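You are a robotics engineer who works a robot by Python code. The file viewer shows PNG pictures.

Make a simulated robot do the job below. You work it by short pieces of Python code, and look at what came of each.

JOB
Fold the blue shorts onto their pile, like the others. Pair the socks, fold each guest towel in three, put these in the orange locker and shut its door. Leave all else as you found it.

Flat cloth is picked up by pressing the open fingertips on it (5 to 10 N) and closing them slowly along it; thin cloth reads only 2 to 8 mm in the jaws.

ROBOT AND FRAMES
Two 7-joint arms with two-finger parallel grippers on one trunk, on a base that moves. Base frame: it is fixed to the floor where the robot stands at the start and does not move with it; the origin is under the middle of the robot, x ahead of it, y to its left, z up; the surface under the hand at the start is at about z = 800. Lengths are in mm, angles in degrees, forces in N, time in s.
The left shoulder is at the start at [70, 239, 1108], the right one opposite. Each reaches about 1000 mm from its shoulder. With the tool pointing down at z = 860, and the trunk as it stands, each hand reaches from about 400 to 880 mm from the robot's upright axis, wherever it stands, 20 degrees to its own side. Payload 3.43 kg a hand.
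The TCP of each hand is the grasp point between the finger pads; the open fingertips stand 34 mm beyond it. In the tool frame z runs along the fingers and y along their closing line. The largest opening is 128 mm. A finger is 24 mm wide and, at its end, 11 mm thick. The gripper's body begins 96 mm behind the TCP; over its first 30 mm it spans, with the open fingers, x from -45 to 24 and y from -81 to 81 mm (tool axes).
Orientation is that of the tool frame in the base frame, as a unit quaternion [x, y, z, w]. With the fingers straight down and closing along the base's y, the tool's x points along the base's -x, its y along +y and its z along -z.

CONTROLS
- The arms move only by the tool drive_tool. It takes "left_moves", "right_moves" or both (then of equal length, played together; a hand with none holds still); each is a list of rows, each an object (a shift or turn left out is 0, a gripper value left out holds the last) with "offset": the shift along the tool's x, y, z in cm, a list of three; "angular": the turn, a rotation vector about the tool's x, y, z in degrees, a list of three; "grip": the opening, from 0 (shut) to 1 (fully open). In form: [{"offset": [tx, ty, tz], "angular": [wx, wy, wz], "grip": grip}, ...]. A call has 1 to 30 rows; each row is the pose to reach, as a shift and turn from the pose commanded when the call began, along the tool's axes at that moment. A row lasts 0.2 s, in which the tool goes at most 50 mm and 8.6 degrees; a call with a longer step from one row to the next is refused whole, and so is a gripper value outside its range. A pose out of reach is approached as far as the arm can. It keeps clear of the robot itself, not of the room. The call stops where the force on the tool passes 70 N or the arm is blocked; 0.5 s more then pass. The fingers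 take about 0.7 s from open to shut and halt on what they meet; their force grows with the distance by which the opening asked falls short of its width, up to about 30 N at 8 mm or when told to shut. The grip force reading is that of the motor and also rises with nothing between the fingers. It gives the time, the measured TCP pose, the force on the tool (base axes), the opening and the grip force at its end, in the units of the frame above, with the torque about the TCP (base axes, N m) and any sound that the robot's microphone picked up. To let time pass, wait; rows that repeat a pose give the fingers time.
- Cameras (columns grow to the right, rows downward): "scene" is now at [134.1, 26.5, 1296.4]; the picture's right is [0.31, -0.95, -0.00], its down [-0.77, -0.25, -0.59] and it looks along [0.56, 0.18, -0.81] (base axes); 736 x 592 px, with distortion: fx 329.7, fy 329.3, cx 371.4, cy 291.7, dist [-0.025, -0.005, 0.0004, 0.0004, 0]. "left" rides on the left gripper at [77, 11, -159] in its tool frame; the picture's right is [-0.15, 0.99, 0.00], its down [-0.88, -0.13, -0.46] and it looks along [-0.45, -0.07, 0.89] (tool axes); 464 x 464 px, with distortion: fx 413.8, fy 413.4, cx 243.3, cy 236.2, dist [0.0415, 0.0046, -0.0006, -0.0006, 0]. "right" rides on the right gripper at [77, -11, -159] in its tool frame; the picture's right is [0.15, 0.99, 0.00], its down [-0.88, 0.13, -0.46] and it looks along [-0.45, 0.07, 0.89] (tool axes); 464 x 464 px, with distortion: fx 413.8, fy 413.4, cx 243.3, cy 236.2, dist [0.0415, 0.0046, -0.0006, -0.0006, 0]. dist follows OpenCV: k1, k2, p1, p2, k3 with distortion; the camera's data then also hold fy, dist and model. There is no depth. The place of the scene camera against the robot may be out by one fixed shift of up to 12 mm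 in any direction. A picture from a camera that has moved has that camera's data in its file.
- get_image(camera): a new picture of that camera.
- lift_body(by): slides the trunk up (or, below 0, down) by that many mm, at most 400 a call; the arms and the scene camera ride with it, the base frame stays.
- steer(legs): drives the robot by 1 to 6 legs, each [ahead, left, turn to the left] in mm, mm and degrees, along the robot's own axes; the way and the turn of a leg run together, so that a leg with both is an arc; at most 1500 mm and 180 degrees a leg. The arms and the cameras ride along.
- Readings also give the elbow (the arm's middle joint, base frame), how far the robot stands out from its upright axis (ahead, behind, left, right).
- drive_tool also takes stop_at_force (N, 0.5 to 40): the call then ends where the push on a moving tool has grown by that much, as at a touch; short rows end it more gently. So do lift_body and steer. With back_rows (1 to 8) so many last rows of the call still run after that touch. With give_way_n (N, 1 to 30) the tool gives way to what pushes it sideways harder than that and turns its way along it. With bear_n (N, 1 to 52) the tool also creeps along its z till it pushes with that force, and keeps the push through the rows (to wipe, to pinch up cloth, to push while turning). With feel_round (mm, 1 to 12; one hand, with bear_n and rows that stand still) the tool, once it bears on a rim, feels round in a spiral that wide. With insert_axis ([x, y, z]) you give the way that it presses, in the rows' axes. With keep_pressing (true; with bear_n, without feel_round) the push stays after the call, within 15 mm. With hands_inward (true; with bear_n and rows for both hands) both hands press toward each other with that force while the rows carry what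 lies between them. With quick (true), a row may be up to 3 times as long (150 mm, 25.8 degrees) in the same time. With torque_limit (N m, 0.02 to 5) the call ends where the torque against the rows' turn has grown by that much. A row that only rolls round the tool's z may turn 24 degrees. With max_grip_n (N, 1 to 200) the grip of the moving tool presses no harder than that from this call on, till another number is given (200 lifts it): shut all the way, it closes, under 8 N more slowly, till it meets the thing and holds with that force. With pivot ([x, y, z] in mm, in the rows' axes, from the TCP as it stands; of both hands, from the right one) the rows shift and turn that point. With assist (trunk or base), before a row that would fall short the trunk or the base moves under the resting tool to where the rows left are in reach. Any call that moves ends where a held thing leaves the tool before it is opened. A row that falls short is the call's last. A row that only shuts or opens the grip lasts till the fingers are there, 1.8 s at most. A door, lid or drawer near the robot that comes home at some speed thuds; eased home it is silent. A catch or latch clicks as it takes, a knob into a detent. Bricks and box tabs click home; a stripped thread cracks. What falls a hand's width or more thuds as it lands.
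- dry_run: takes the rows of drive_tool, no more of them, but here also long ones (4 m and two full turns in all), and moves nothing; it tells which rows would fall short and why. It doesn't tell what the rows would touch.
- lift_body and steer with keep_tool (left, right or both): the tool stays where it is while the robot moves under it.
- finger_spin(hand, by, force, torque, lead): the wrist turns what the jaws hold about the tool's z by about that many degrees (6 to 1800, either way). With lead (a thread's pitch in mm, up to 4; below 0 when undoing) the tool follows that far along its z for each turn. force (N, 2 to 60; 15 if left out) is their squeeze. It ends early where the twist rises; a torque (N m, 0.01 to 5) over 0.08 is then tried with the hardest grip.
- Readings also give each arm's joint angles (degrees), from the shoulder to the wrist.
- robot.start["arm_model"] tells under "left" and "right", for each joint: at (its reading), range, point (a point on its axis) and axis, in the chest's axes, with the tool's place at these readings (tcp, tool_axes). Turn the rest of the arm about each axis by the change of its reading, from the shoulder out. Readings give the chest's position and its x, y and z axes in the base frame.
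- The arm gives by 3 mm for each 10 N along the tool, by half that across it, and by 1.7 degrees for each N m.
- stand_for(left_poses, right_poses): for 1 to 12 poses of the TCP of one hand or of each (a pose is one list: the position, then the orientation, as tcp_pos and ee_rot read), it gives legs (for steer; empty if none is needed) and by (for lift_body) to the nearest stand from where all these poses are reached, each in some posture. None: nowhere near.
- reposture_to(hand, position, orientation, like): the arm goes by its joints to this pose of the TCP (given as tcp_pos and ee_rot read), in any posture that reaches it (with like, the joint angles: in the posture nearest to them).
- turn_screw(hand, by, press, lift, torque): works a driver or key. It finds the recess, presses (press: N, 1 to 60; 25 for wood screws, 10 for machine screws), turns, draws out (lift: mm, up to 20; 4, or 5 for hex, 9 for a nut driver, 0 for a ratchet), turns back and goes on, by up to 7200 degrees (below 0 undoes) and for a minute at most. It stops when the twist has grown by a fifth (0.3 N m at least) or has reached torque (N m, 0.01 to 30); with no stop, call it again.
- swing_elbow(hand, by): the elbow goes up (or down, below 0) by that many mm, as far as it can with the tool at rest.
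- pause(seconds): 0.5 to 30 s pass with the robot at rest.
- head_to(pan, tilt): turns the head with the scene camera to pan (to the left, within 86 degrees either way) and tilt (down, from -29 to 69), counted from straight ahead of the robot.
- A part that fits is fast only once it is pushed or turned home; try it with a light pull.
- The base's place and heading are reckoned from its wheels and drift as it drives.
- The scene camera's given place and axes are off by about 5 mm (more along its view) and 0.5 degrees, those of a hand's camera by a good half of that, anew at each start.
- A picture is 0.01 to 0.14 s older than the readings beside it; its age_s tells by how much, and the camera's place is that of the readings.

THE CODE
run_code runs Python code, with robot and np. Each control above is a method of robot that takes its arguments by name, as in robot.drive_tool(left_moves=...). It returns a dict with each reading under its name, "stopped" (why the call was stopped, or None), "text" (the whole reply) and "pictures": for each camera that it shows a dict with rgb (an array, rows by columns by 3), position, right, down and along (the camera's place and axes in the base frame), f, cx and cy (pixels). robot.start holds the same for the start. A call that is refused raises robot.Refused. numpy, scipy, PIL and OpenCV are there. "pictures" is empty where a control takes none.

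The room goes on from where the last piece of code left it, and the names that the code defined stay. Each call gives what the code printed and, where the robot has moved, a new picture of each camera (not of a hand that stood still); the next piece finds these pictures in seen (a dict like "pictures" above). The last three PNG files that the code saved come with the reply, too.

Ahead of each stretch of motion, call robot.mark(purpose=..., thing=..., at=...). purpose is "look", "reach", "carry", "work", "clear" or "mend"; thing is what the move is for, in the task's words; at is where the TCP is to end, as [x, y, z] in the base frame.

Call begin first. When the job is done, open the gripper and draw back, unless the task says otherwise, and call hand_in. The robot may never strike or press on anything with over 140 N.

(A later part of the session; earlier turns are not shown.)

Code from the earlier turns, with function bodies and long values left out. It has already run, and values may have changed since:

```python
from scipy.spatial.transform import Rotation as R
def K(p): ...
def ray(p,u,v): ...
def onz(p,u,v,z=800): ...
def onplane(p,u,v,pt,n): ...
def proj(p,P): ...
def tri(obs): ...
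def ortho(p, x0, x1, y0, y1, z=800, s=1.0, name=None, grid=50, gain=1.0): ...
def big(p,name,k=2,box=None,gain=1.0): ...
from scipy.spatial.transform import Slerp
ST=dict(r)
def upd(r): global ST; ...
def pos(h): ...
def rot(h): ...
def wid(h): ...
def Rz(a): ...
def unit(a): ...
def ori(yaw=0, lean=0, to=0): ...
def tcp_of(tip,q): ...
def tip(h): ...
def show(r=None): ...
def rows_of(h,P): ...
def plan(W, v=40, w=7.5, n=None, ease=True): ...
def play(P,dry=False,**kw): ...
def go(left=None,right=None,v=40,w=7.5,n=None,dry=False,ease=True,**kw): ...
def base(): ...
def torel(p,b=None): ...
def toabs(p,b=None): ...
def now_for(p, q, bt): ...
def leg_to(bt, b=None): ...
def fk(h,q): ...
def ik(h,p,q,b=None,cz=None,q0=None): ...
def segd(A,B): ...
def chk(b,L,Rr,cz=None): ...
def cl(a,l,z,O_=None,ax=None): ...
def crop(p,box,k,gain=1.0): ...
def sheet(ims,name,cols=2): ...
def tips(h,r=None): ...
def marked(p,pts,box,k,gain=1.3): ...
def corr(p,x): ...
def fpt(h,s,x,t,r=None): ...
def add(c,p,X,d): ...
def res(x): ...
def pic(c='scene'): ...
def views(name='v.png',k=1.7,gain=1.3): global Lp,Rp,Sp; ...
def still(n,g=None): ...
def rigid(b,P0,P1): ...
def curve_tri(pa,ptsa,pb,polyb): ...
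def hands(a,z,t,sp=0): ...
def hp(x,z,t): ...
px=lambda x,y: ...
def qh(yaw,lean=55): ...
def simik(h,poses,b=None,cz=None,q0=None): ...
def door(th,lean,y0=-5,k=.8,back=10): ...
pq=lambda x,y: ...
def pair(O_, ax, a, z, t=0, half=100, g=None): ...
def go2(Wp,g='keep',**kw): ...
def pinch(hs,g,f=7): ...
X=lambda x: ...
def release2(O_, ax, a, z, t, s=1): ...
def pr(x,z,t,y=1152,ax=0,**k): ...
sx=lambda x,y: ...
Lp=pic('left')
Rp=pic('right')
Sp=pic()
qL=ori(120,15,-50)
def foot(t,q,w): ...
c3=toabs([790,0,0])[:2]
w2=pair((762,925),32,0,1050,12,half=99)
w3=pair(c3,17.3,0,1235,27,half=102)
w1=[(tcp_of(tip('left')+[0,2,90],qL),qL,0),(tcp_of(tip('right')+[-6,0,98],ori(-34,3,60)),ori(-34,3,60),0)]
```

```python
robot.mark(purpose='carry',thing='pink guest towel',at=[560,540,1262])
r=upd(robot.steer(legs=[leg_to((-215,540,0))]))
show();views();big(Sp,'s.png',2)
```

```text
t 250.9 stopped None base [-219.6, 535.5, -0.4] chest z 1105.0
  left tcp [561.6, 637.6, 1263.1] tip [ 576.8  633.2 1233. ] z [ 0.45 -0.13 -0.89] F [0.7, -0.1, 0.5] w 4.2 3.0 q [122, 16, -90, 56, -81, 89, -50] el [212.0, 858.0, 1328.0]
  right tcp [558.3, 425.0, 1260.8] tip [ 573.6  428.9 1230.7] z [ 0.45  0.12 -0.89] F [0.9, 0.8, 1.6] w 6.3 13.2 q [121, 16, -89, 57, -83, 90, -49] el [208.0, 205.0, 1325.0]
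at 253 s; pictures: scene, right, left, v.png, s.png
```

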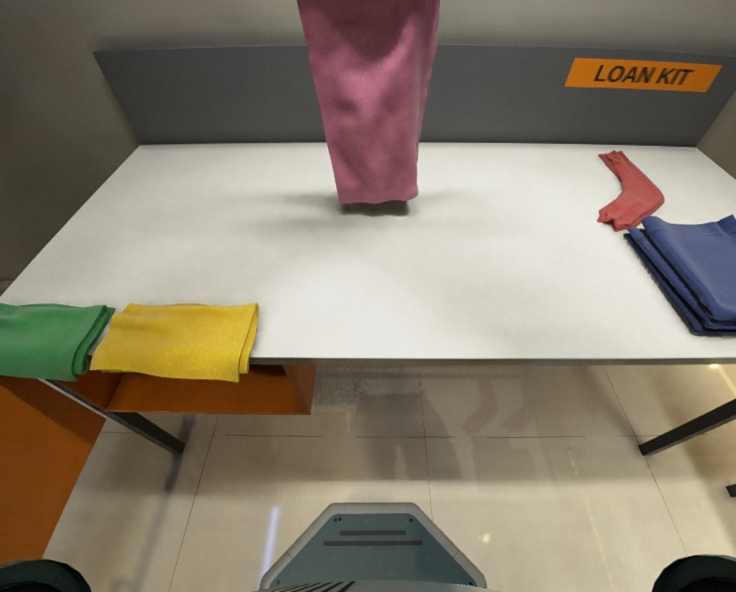

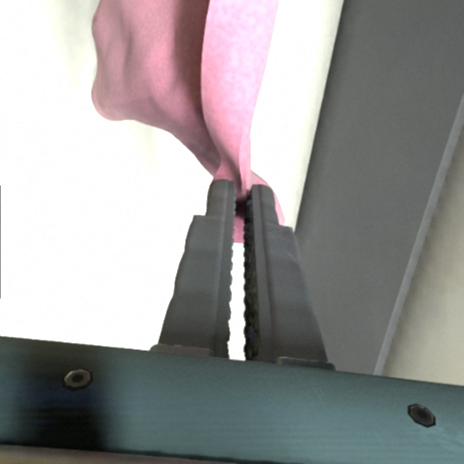

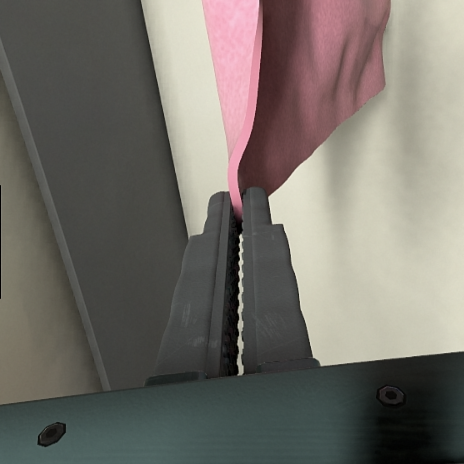

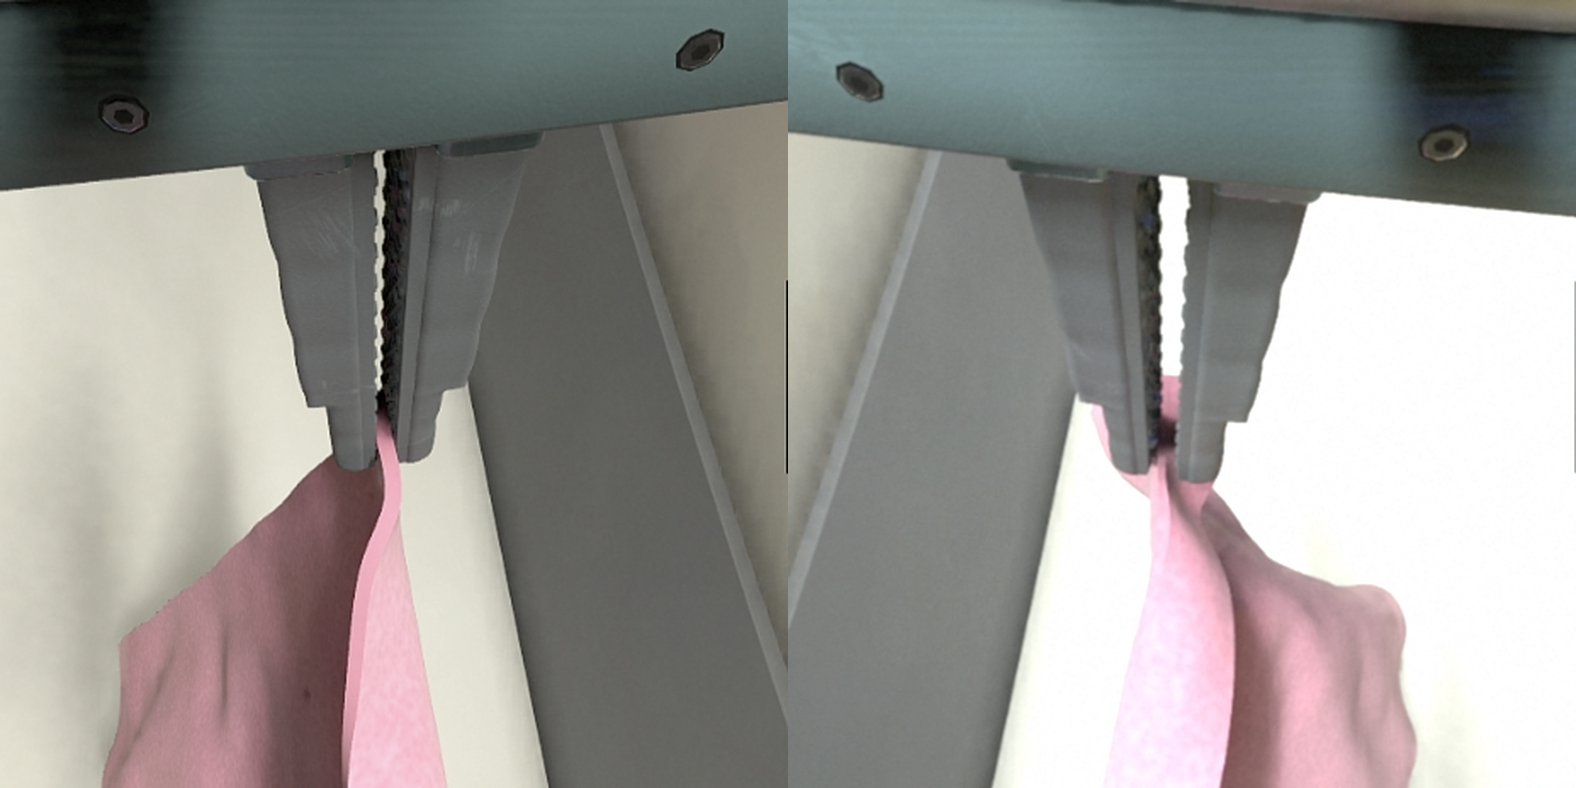

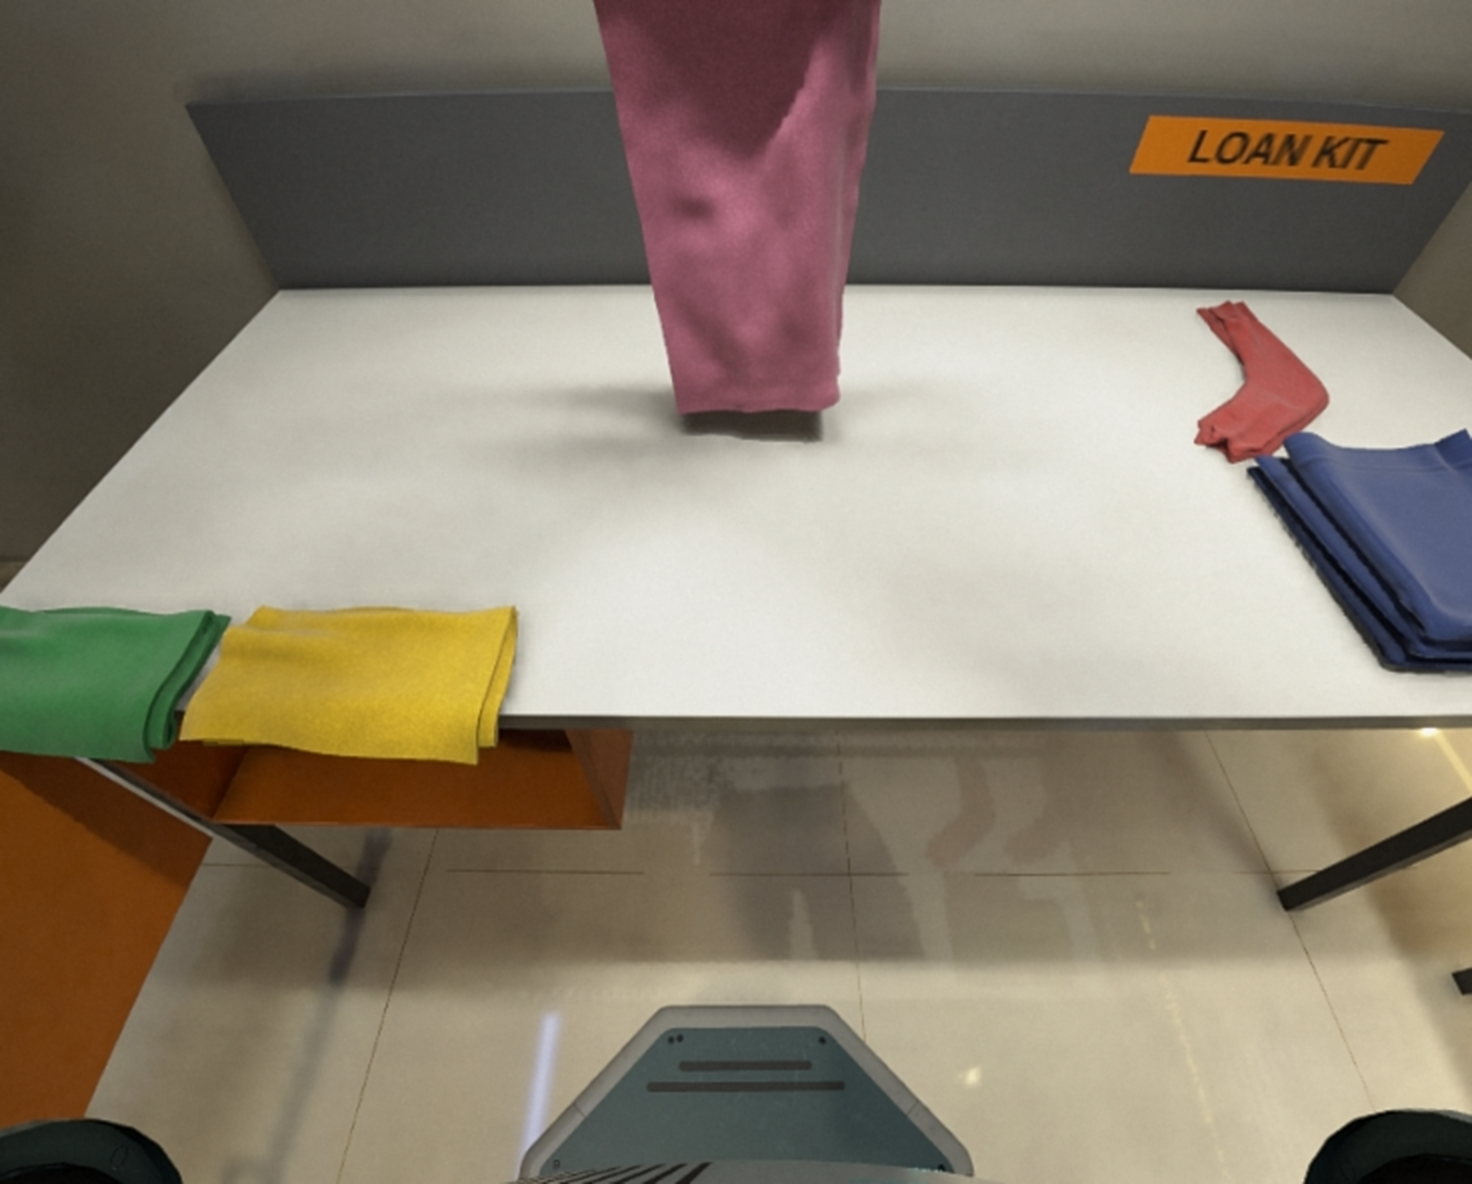

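```python
def edge_pts(p,us,v0,v1):
    g=p['rgb'].astype(float).mean(2);out=[]
    for u in us:
        c=g[v0:v1,u-2:u+3].mean(1);d=-np.diff(c);i=int(np.argmax(d));w=d[i-1:i+2];v=v0+i+.5+(w[2]-w[0])/w.sum()
        out.append(onz(p,u,v,800))
    return np.array(out)
E=edge_pts(Sp,[280,330,400,480,560,640],345,372);print(E.round(1))
E2=edge_pts(Sp,[160,240,500,560],135,155) ;print(E2.round(1))
print('bottom',[onplane(Sp,u/2,v/2,[585,0,0],[1,0,0]).round() for u,v in[(680,412),(835,405)]])
print('shadow',[onz(Sp,u/2,v/2,800).round() for u,v in[(684,432),(820,440)]])
Y=531
LAY=[(645,1232,34),(640,1205,35),(590,1160,35),(500,1085,34),(400,995,33),(310,905,31),(255,845,30),(232,815,29)]
Wl=[pr(x,z,t,y=Y,half=103) for x,z,t in LAY]
go2(Wl,g=0,v=30,dry=True)
simik('left',[w[0][:2] for w in Wl]);simik('right',[w[1][:2] for w in Wl])
```

```text
[[198.7 683.7 800. ]
 [196.9 600.  800. ]
 [194.2 483.7 800. ]
 [191.6 350.8 800. ]
 [189.1 216.6 800. ]
 [185.9  79.5 800. ]]
[[ 991.  1209.8  800. ]
 [1017.4  952.8  800. ]
 [ 939.2  117.9  800. ]
 [ 941.4  -75.2  800. ]]
bottom [array([585., 600., 823.]), array([585., 418., 831.])]
shadow [array([577., 597., 800.]), array([559., 435., 800.])]
left hand would fall short: row 21, 22, 23, 24 (row 21: joint 4 at its end (1 is at the shoulder); short by 16.0 mm and 0.0 degrees; the last pose is in reach with the trunk moved by 100.0 mm; with assist the robot looks for a place from which the rows are in reach)
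right hand would fall short: row 21, 22, 23, 24 (row 21: joint 4 at its end (1 is at the shoulder); short by 16.0 mm and 0.0 degrees; the last pose is in reach with the trunk moved by 100.0 mm; with assist the robot looks for a place from which the rows are in reach)
0 err 0.0 [119, 12, -92, 44, -86, 81, -57] el [ 230.  824. 1314.] wr [ 495.  667. 1454.]
1 err 0.0 [117, 15, -93, 54, -88, 78, -52] el [ 231.  853. 1303.] wr [ 486.  667. 1425.]
2 err 0.0 [117, 23, -94, 75, -91, 76, -38] el [ 220.  912. 1292.] wr [ 436.  667. 1380.]
3 err 0.0 [116, 32, -96, 101, -96, 75, -20] el [ 203.  969. 1272.] wr [ 350.  667. 1307.]
4 err 0.0 [111, 37, -98, 124, -106, 76, -1] el [ 198. 1000. 1240.] wr [ 254.  667. 1220.]
5 err 0.0 [104, 36, -101, 140, -117, 81, 16] el [ 213.  998. 1192.] wr [ 172.  667. 1135.]
6 err 34.9 [95, 33, -102, 141, -121, 85, 20] el [ 235.  976. 1136.] wr [ 160.  650. 1082.]
7 err 46.2 [89, 32, -101, 141, -124, 88, 21] el [ 240.  967. 1095.] wr [ 153.  643. 1052.]
0 err 0.0 [118, 11, -90, 43, -87, 81, -58] el [ 229.  244. 1311.] wr [ 495.  395. 1454.]
1 err 0.0 [117, 15, -91, 53, -89, 78, -53] el [ 229.  214. 1299.] wr [ 486.  395. 1425.]
2 err 0.0 [116, 23, -92, 74, -92, 77, -39] el [ 218.  154. 1287.] wr [ 436.  395. 1380.]
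3 err 0.0 [114, 32, -94, 100, -97, 76, -21] el [ 200.   95. 1265.] wr [ 350.  395. 1307.]
4 err 0.0 [110, 37, -96, 123, -106, 77, -2] el [ 193.   63. 1232.] wr [ 254.  395. 1220.]
5 err 0.0 [103, 37, -100, 140, -117, 81, 15] el [ 207.   62. 1184.] wr [ 172.  395. 1135.]
6 err 34.1 [80, 34, -85, 141, -122, 97, 11] el [ 220.   79. 1050.] wr [ 159.  410. 1082.]
7 err 45.6 [59, 30, -67, 141, -130, 112, 1] el [191. 107. 921.] wr [ 153.  417. 1052.]
at 255 s; pictures: scene
```

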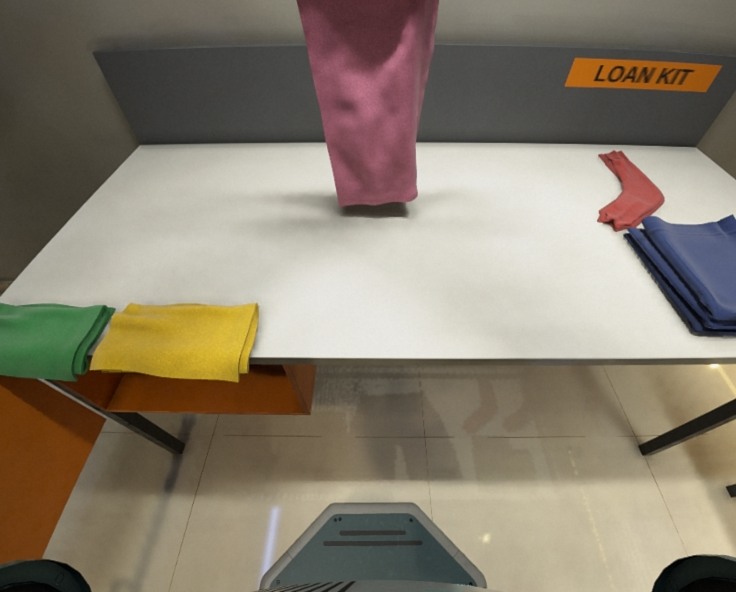

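```python
views()
sheet([crop(Sp,(280,0,460,230),4,1.4),crop(Rp,(60,0,320,260),3.5,1.0)],'a.png')
for P in [(585,600,823),(585,418,831),(630,410,825),(585,531,820)]:
    print(P,proj(Rp,np.array([P],float)).round(),proj(Lp,np.array([P],float)).round(),proj(Sp,np.array([P],float)).round())
```

```text
(585, 600, 823) [[106. -50.]] [[383.  84.]] [[340. 206.]]
(585, 418, 831) [[106. 118.]] [[377. -96.]] [[417. 202.]]
(630, 410, 825) [[139. 126.]] [[337. -88.]] [[418. 194.]]
(585, 531, 820) [[105.  19.]] [[381.  23.]] [[369. 207.]]
at 255 s; pictures: v.png, a.png
```

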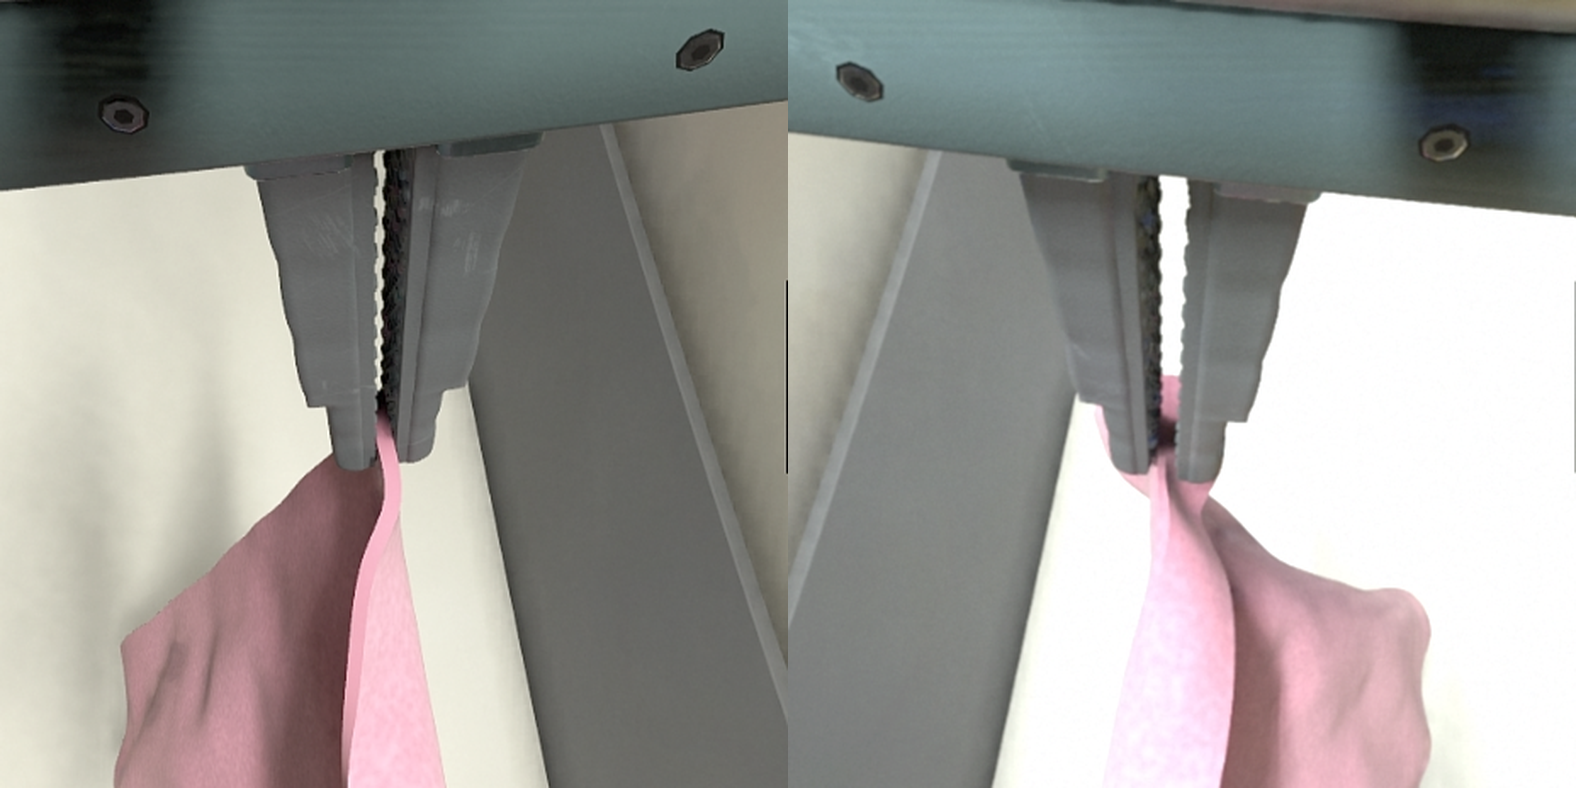

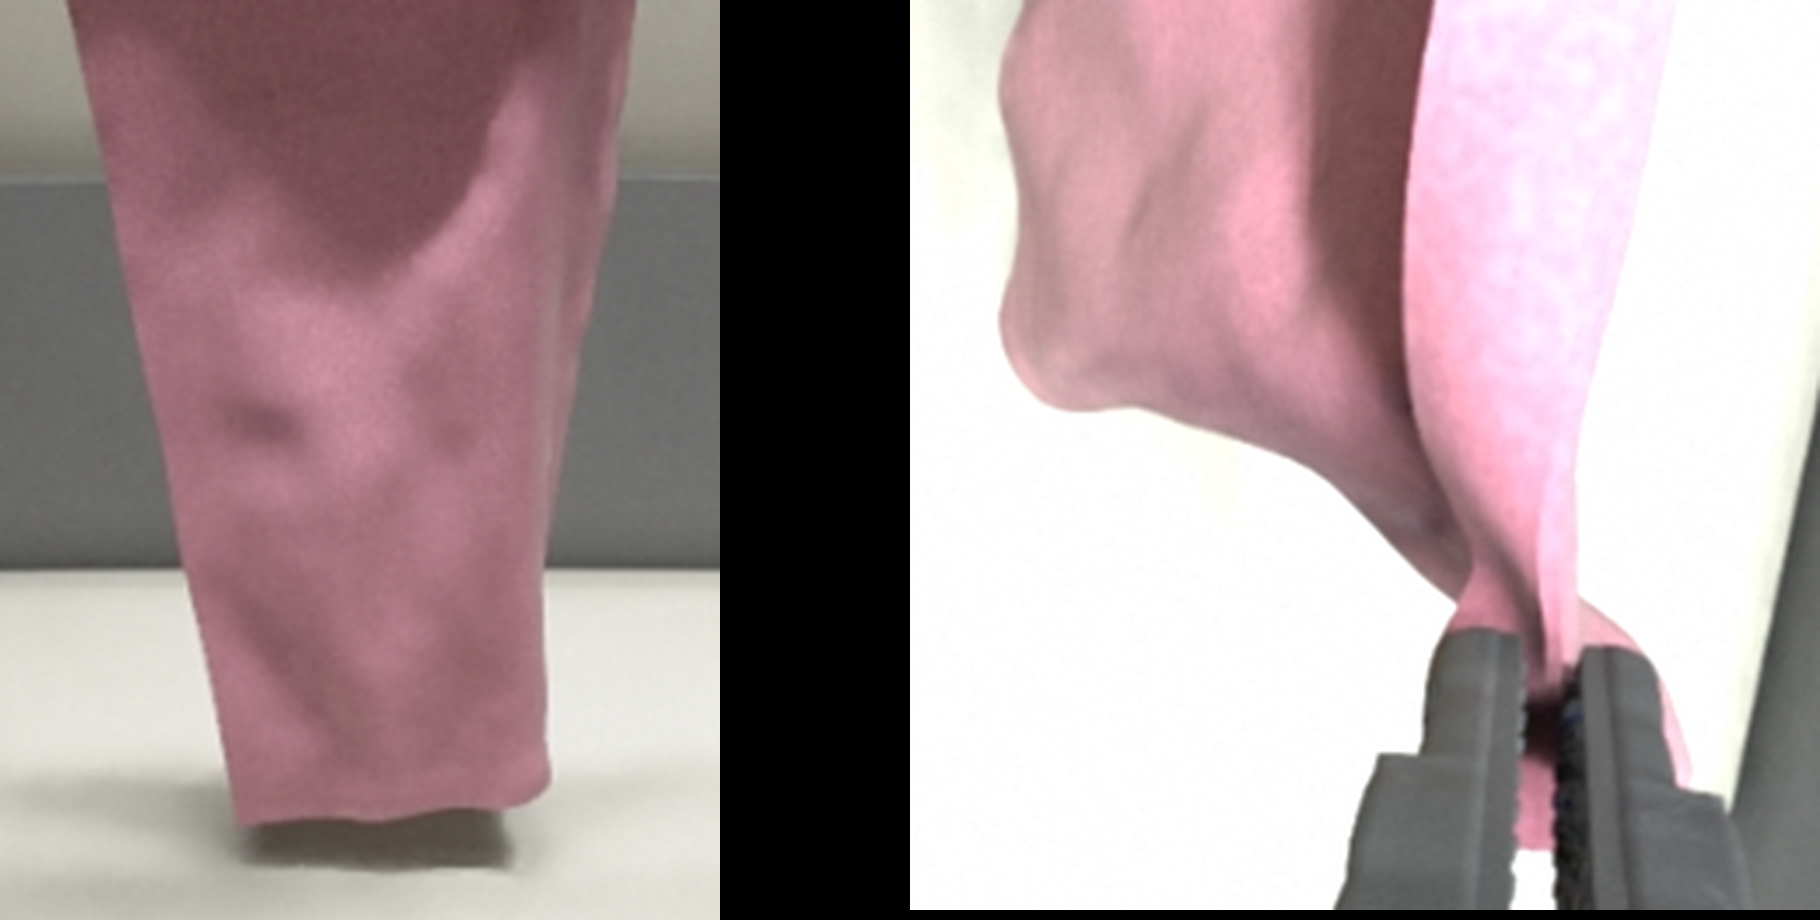

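```python
def pinkmask(p):
    a=p['rgb'].astype(float);return (a[...,0]-a[...,1]>18)&(a[...,2]-a[...,1]>2)
M=pinkmask(Sp)
for v in (2,30,60,90,120,150,180,200):
    u=np.where(M[v,280:470])[0]+280
    print(v,onplane(Sp,u.min()-.5,v,[585,0,0],[1,0,0]).round(),onplane(Sp,u.max()+.5,v,[585,0,0],[1,0,0]).round())
print(tri([(Sp,339.5,206),(Lp,464-121/1.7,464-644/1.7)]))
```

```text
2 [ 585.  636. 1198.] [ 585.  424. 1197.]
30 [ 585.  634. 1163.] [ 585.  425. 1161.]
60 [ 585.  632. 1121.] [ 585.  426. 1119.]
90 [ 585.  628. 1074.] [ 585.  431. 1072.]
120 [ 585.  621. 1021.] [ 585.  435. 1019.]
150 [585. 614. 961.] [585. 437. 959.]
180 [585. 607. 892.] [585. 428. 890.]
200 [585. 603. 840.] [585. 435. 838.]
(array([571.48792542, 601.70295338, 832.66888309]), [np.float64(1.4738817458682947), np.float64(1.4738817458684044)])
at 255 s; pictures: none, as the robot has not moved
```

```python
AX=-1.0
def prs(x,z,t,roll=0,yaw=0,y=531,half=104,g=None):
    c=np.array([x,y,z],float);Q=Rz(yaw)*R.from_rotvec(unit(AX)*np.radians(roll))
    return [(c+Q.apply(p-c),Q*q,g) for p,q,g in pair((x,y),AX,0,z,t,half=half,g=g)]
w=prs(668,1228,36,roll=5)
print([ (p+q.apply([0,0,34])).round() for p,q,_ in w]);chk(base(),*w)
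go2([w],g=0,v=22,dry=True)
robot.mark(purpose='carry',thing='pink guest towel',at=w[0][0].tolist())
go2([w],g=0,v=20)
show();views();big(Sp,'s.png',3,box=(250,0,500,260),gain=1.3)
```

```text
[array([ 670.,  635., 1237.]), array([ 666.,  427., 1219.])]
   left err 0.0 [119, 6, -94, 33, -87, 80, -66] rel tcp [ 869.  107. 1265.] el [ 452.  248. 1314.] wr [ 731.  121. 1456.]
   right err 0.0 [116, 12, -89, 44, -87, 76, -56] rel tcp [ 867. -108. 1246.] el [ 457. -300. 1295.] wr [ 728. -152. 1432.]
   arms apart 216
every row is in reach
t 257.4 stopped None base [-219.6, 535.6, -0.4] chest z 1105.0
  left tcp [649.1, 636.9, 1265.0] tip [ 669.   634.9 1237.5] z [ 0.58 -0.06 -0.81] F [1.0, -0.7, 0.9] w 4.2 3.2 q [119, 6, -93, 34, -88, 81, -65] el [229.0, 784.0, 1314.0]
  right tcp [645.8, 421.0, 1246.0] tip [ 665.9  427.2 1219.3] z [ 0.59  0.18 -0.79] F [1.1, 1.0, 1.9] w 4.2 6.4 q [116, 13, -88, 45, -88, 76, -56] el [230.0, 229.0, 1295.0]
  > left joints allow a turn about the tool's z of: [100.0, -240.0]
  > right joints allow a turn about the tool's z of: [230.0, -110.0]
at 259 s; pictures: scene, right, left, v.png, s.png
```

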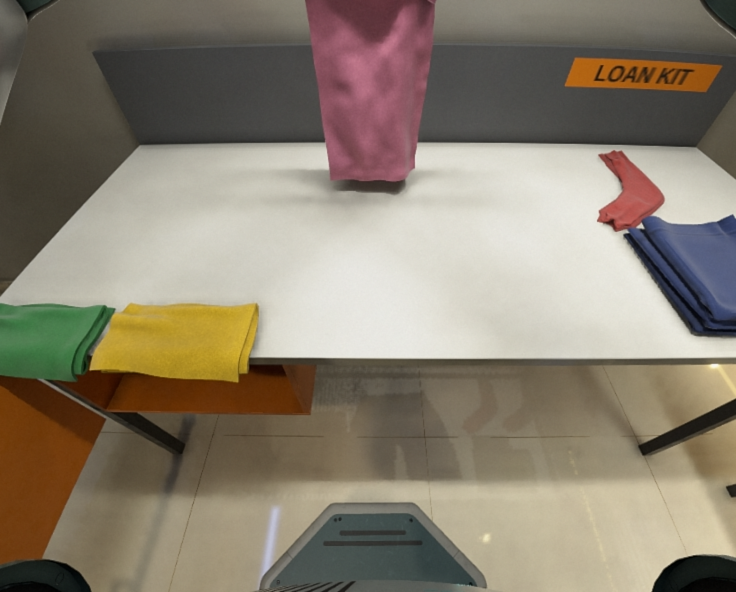

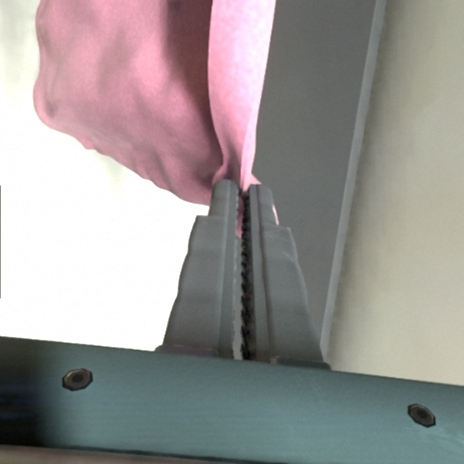

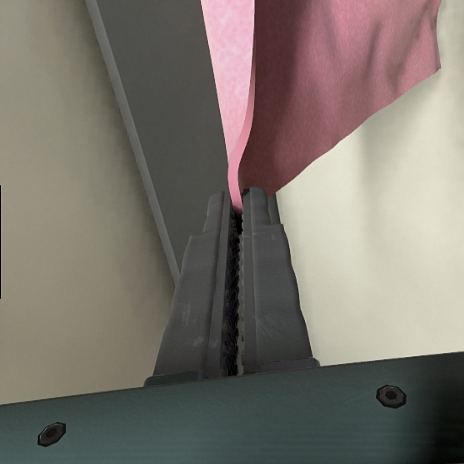

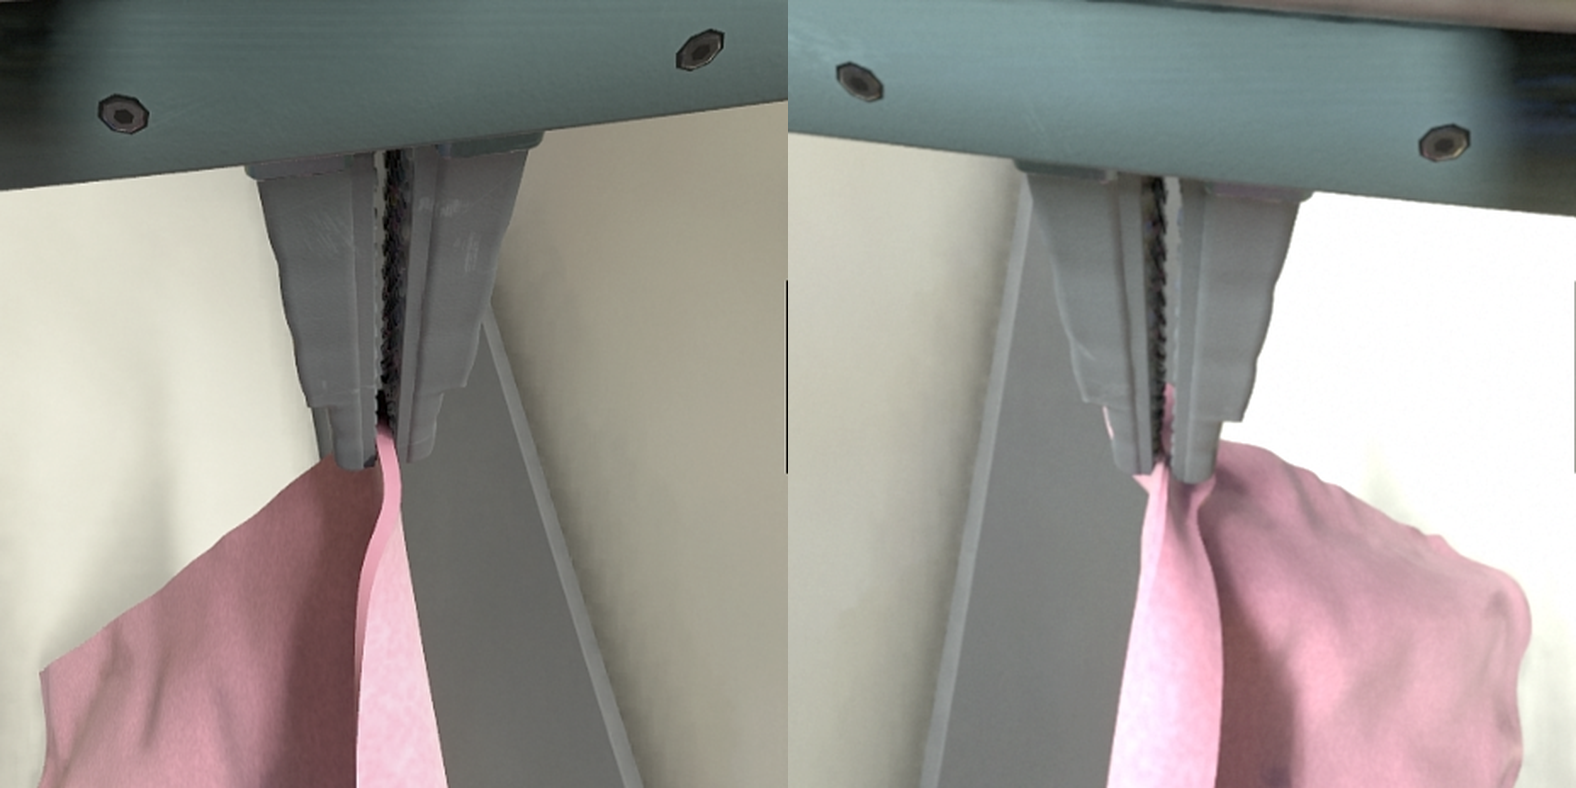

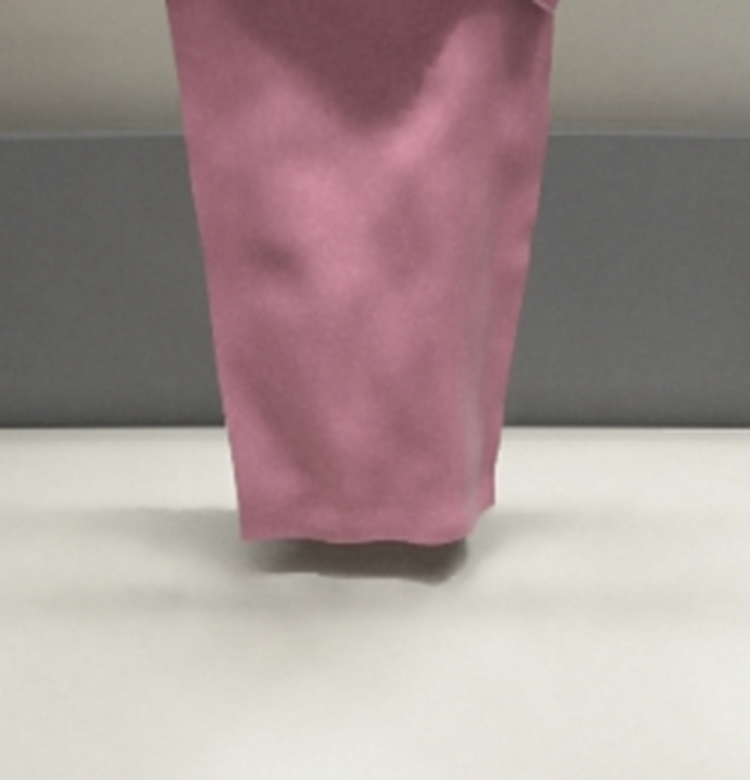

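```python
LAY=[(658,1200,36,5,0),(610,1165,35,5,0),(510,1080,32,4,.5),(410,990,28,3,1),(322,900,22,1.5,1),(268,842,17,.5,1),(252,814,15,0,1)]
Wl=[prs(x,z,t,ro,ya,half=102.5) for x,z,t,ro,ya in LAY]
go2(Wl,g=0,v=28,dry=True)
robot.mark(purpose='work',thing='pink guest towel',at=Wl[-1][0][0].tolist())
go2(Wl,g=0,v=28)
show();views();ortho(Sp,150,750,300,780,z=803,s=1.8,name='o.png',gain=1.1)
```

```text
every row is in reach
t 264.9 stopped None base [-219.6, 535.6, -0.4] chest z 1106.0
  left tcp [242.3, 638.0, 847.2] tip [251.1 633.9 814.6] z [ 0.26 -0.12 -0.96] F [0.5, -0.3, 0.8] w 4.2 2.6 q [99, 35, -107, 139, -111, 74, 16] el [221.0, 993.0, 1154.0]
  right tcp [241.3, 423.4, 847.9] tip [250.  427.5 815.3] z [ 0.26  0.12 -0.96] F [0.8, 1.0, 1.4] w 3.8 6.6 q [97, 36, -104, 139, -111, 76, 14] el [211.0, 65.0, 1142.0]
  > left joints allow a turn about the tool's z of: [210.0, -170.0]
  > right joints allow a turn about the tool's z of: [170.0, -210.0]
at 265 s; pictures: scene, right, left, v.png, o.png
```

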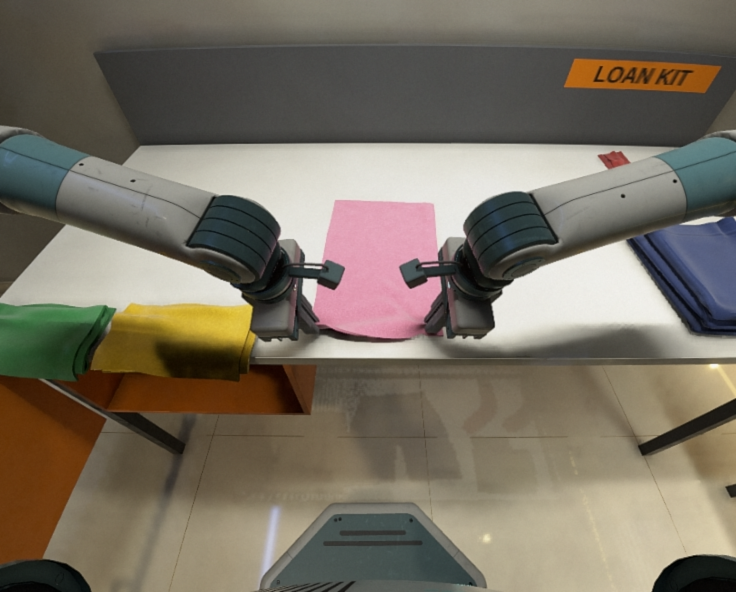

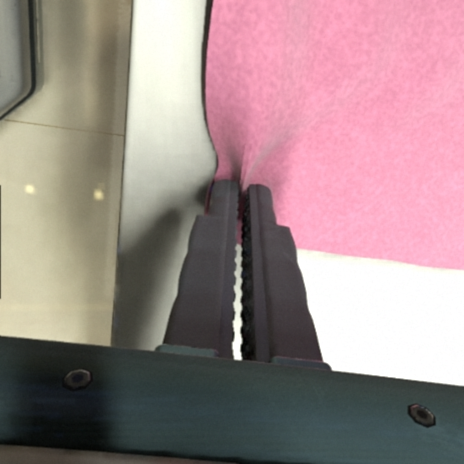

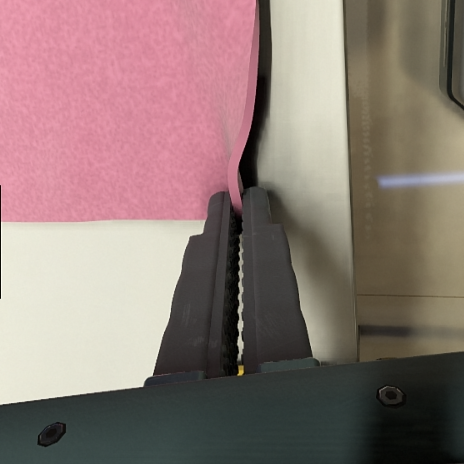

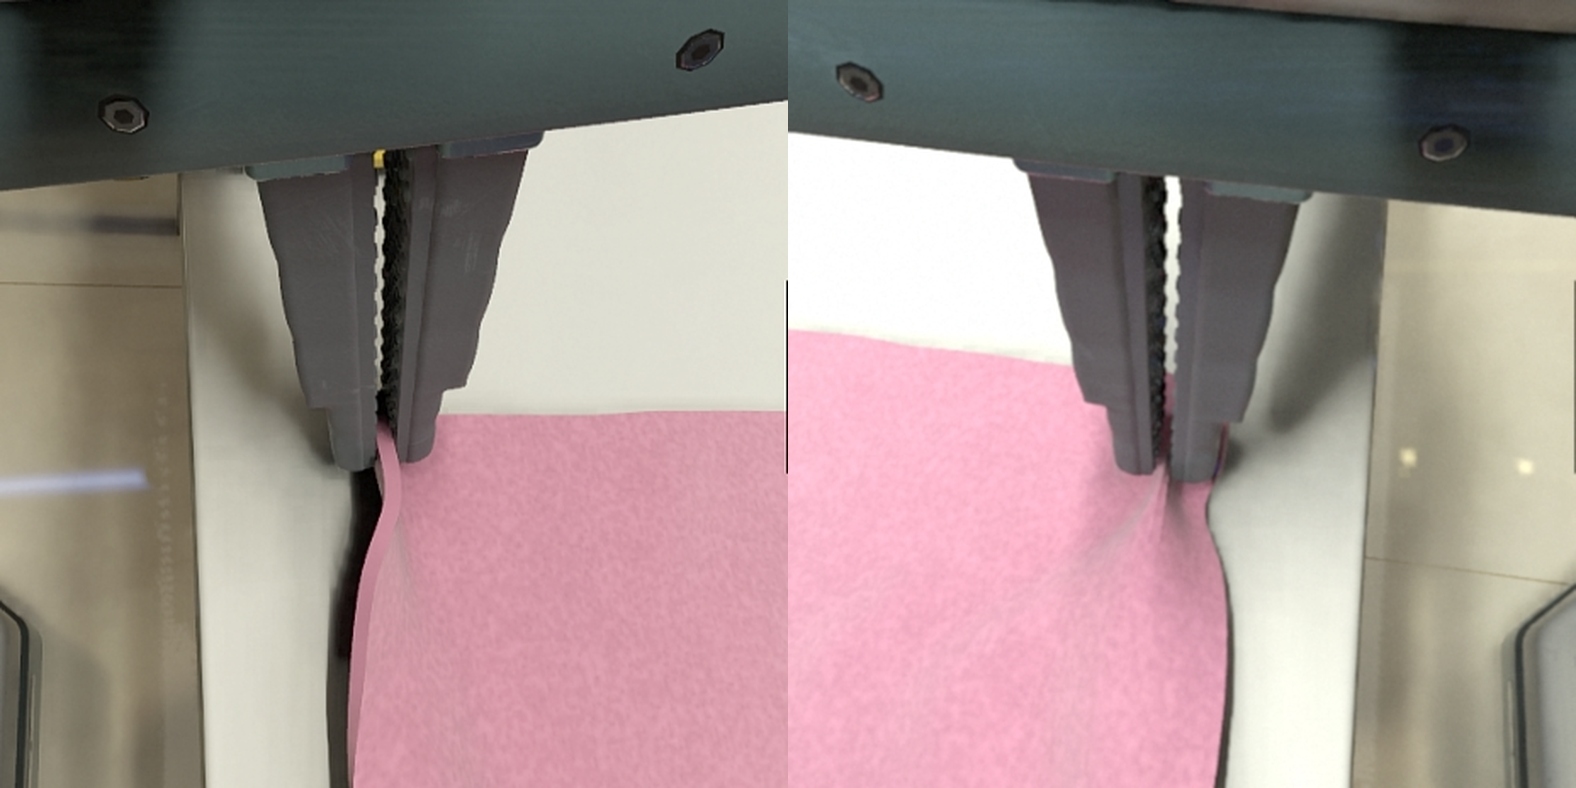

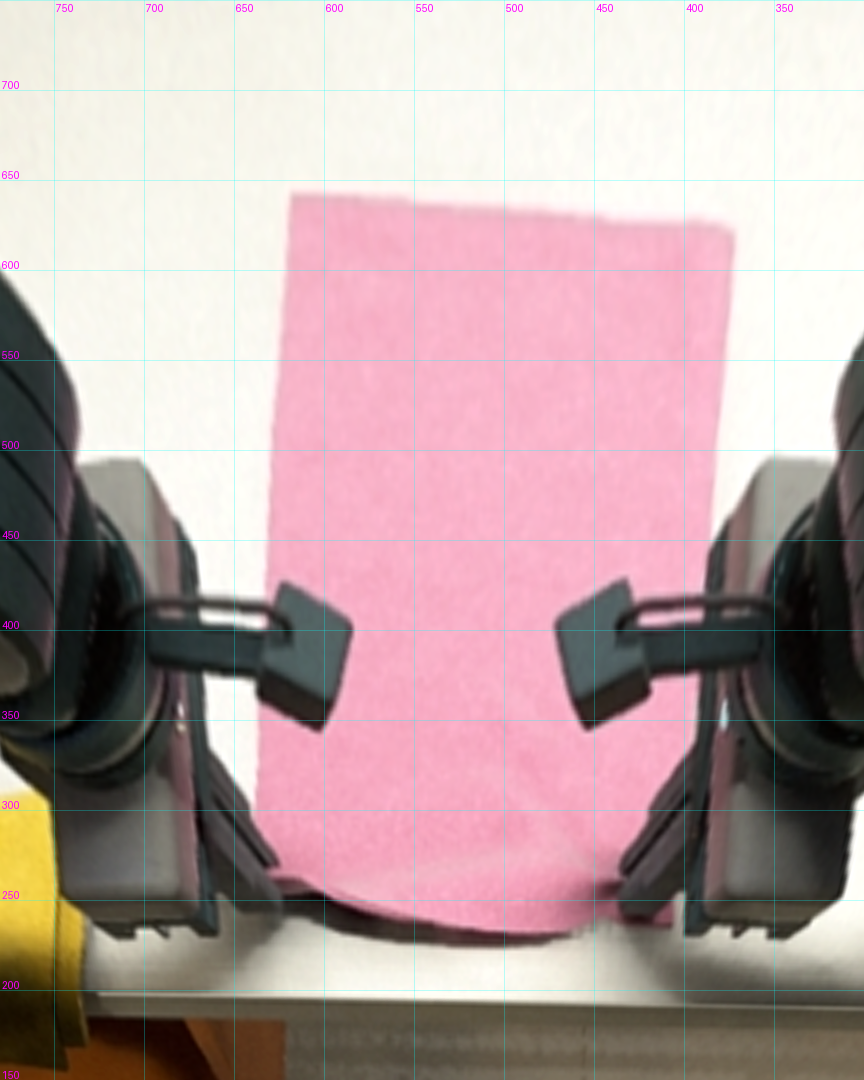

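```python
Lw=[prs(x,z,t,0,1,half=103,g=g)[0] for x,z,t,g in[(248,811,13,12),(238,809,9,18),(226,808,5,18),(222,816,3,22),(240,842,1,34)]]
Rw=[prs(x,z,t,0,1,half=103,g=g)[1] for x,z,t,g in[(249,809,11,8),(249,806,6,18),(248,805.5,3,30),(248,816,2,34),(262,842,1,40)]]
w=pair((356,514),-4,-5,850,half=112,g=44)
P={'left':Lw[:],'right':Rw[:]}
for f in(.3,.65,.9,1):
    for h,a,b in(('left',Lw[-1],w[0]),('right',Rw[-1],w[1])):
        P[h].append((a[0]+(b[0]-a[0])*f+[0,0,8*np.sin(np.pi*f)],Slerp([0,1],R.concatenate([a[1],b[1]]))(f),44))
play(P,dry=True)
robot.mark(purpose='clear',thing='pink guest towel',at=w[0][0].tolist())
play(P)
show();views();ortho(Sp,150,750,300,780,z=803,s=1.8,name='o.png',gain=1.1)
```

```text
every row is in reach
t 267.4 stopped None base [-219.6, 535.6, -0.4] chest z 1104.6
  left tcp [359.8, 630.0, 883.6] tip [359.4 625.8 849.9] z [-0.01 -0.12 -0.99] F [-0.1, -0.5, 0.7] w 44.1 0.0 q [100, 32, -101, 106, -81, 75, -21] el [232.0, 970.0, 1164.0]
  right tcp [343.0, 398.7, 883.7] tip [343.3 402.9 850. ] z [ 0.01  0.12 -0.99] F [-0.2, 0.0, 0.2] w 43.8 0.1 q [100, 37, -101, 111, -83, 76, -14] el [206.0, 61.0, 1161.0]
  > left joints allow a turn about the tool's z of: [150.0, -210.0]
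  > right joints allow a turn about the tool's z of: [190.0, -150.0]
at 267 s; pictures: scene, right, left, v.png, o.png
```

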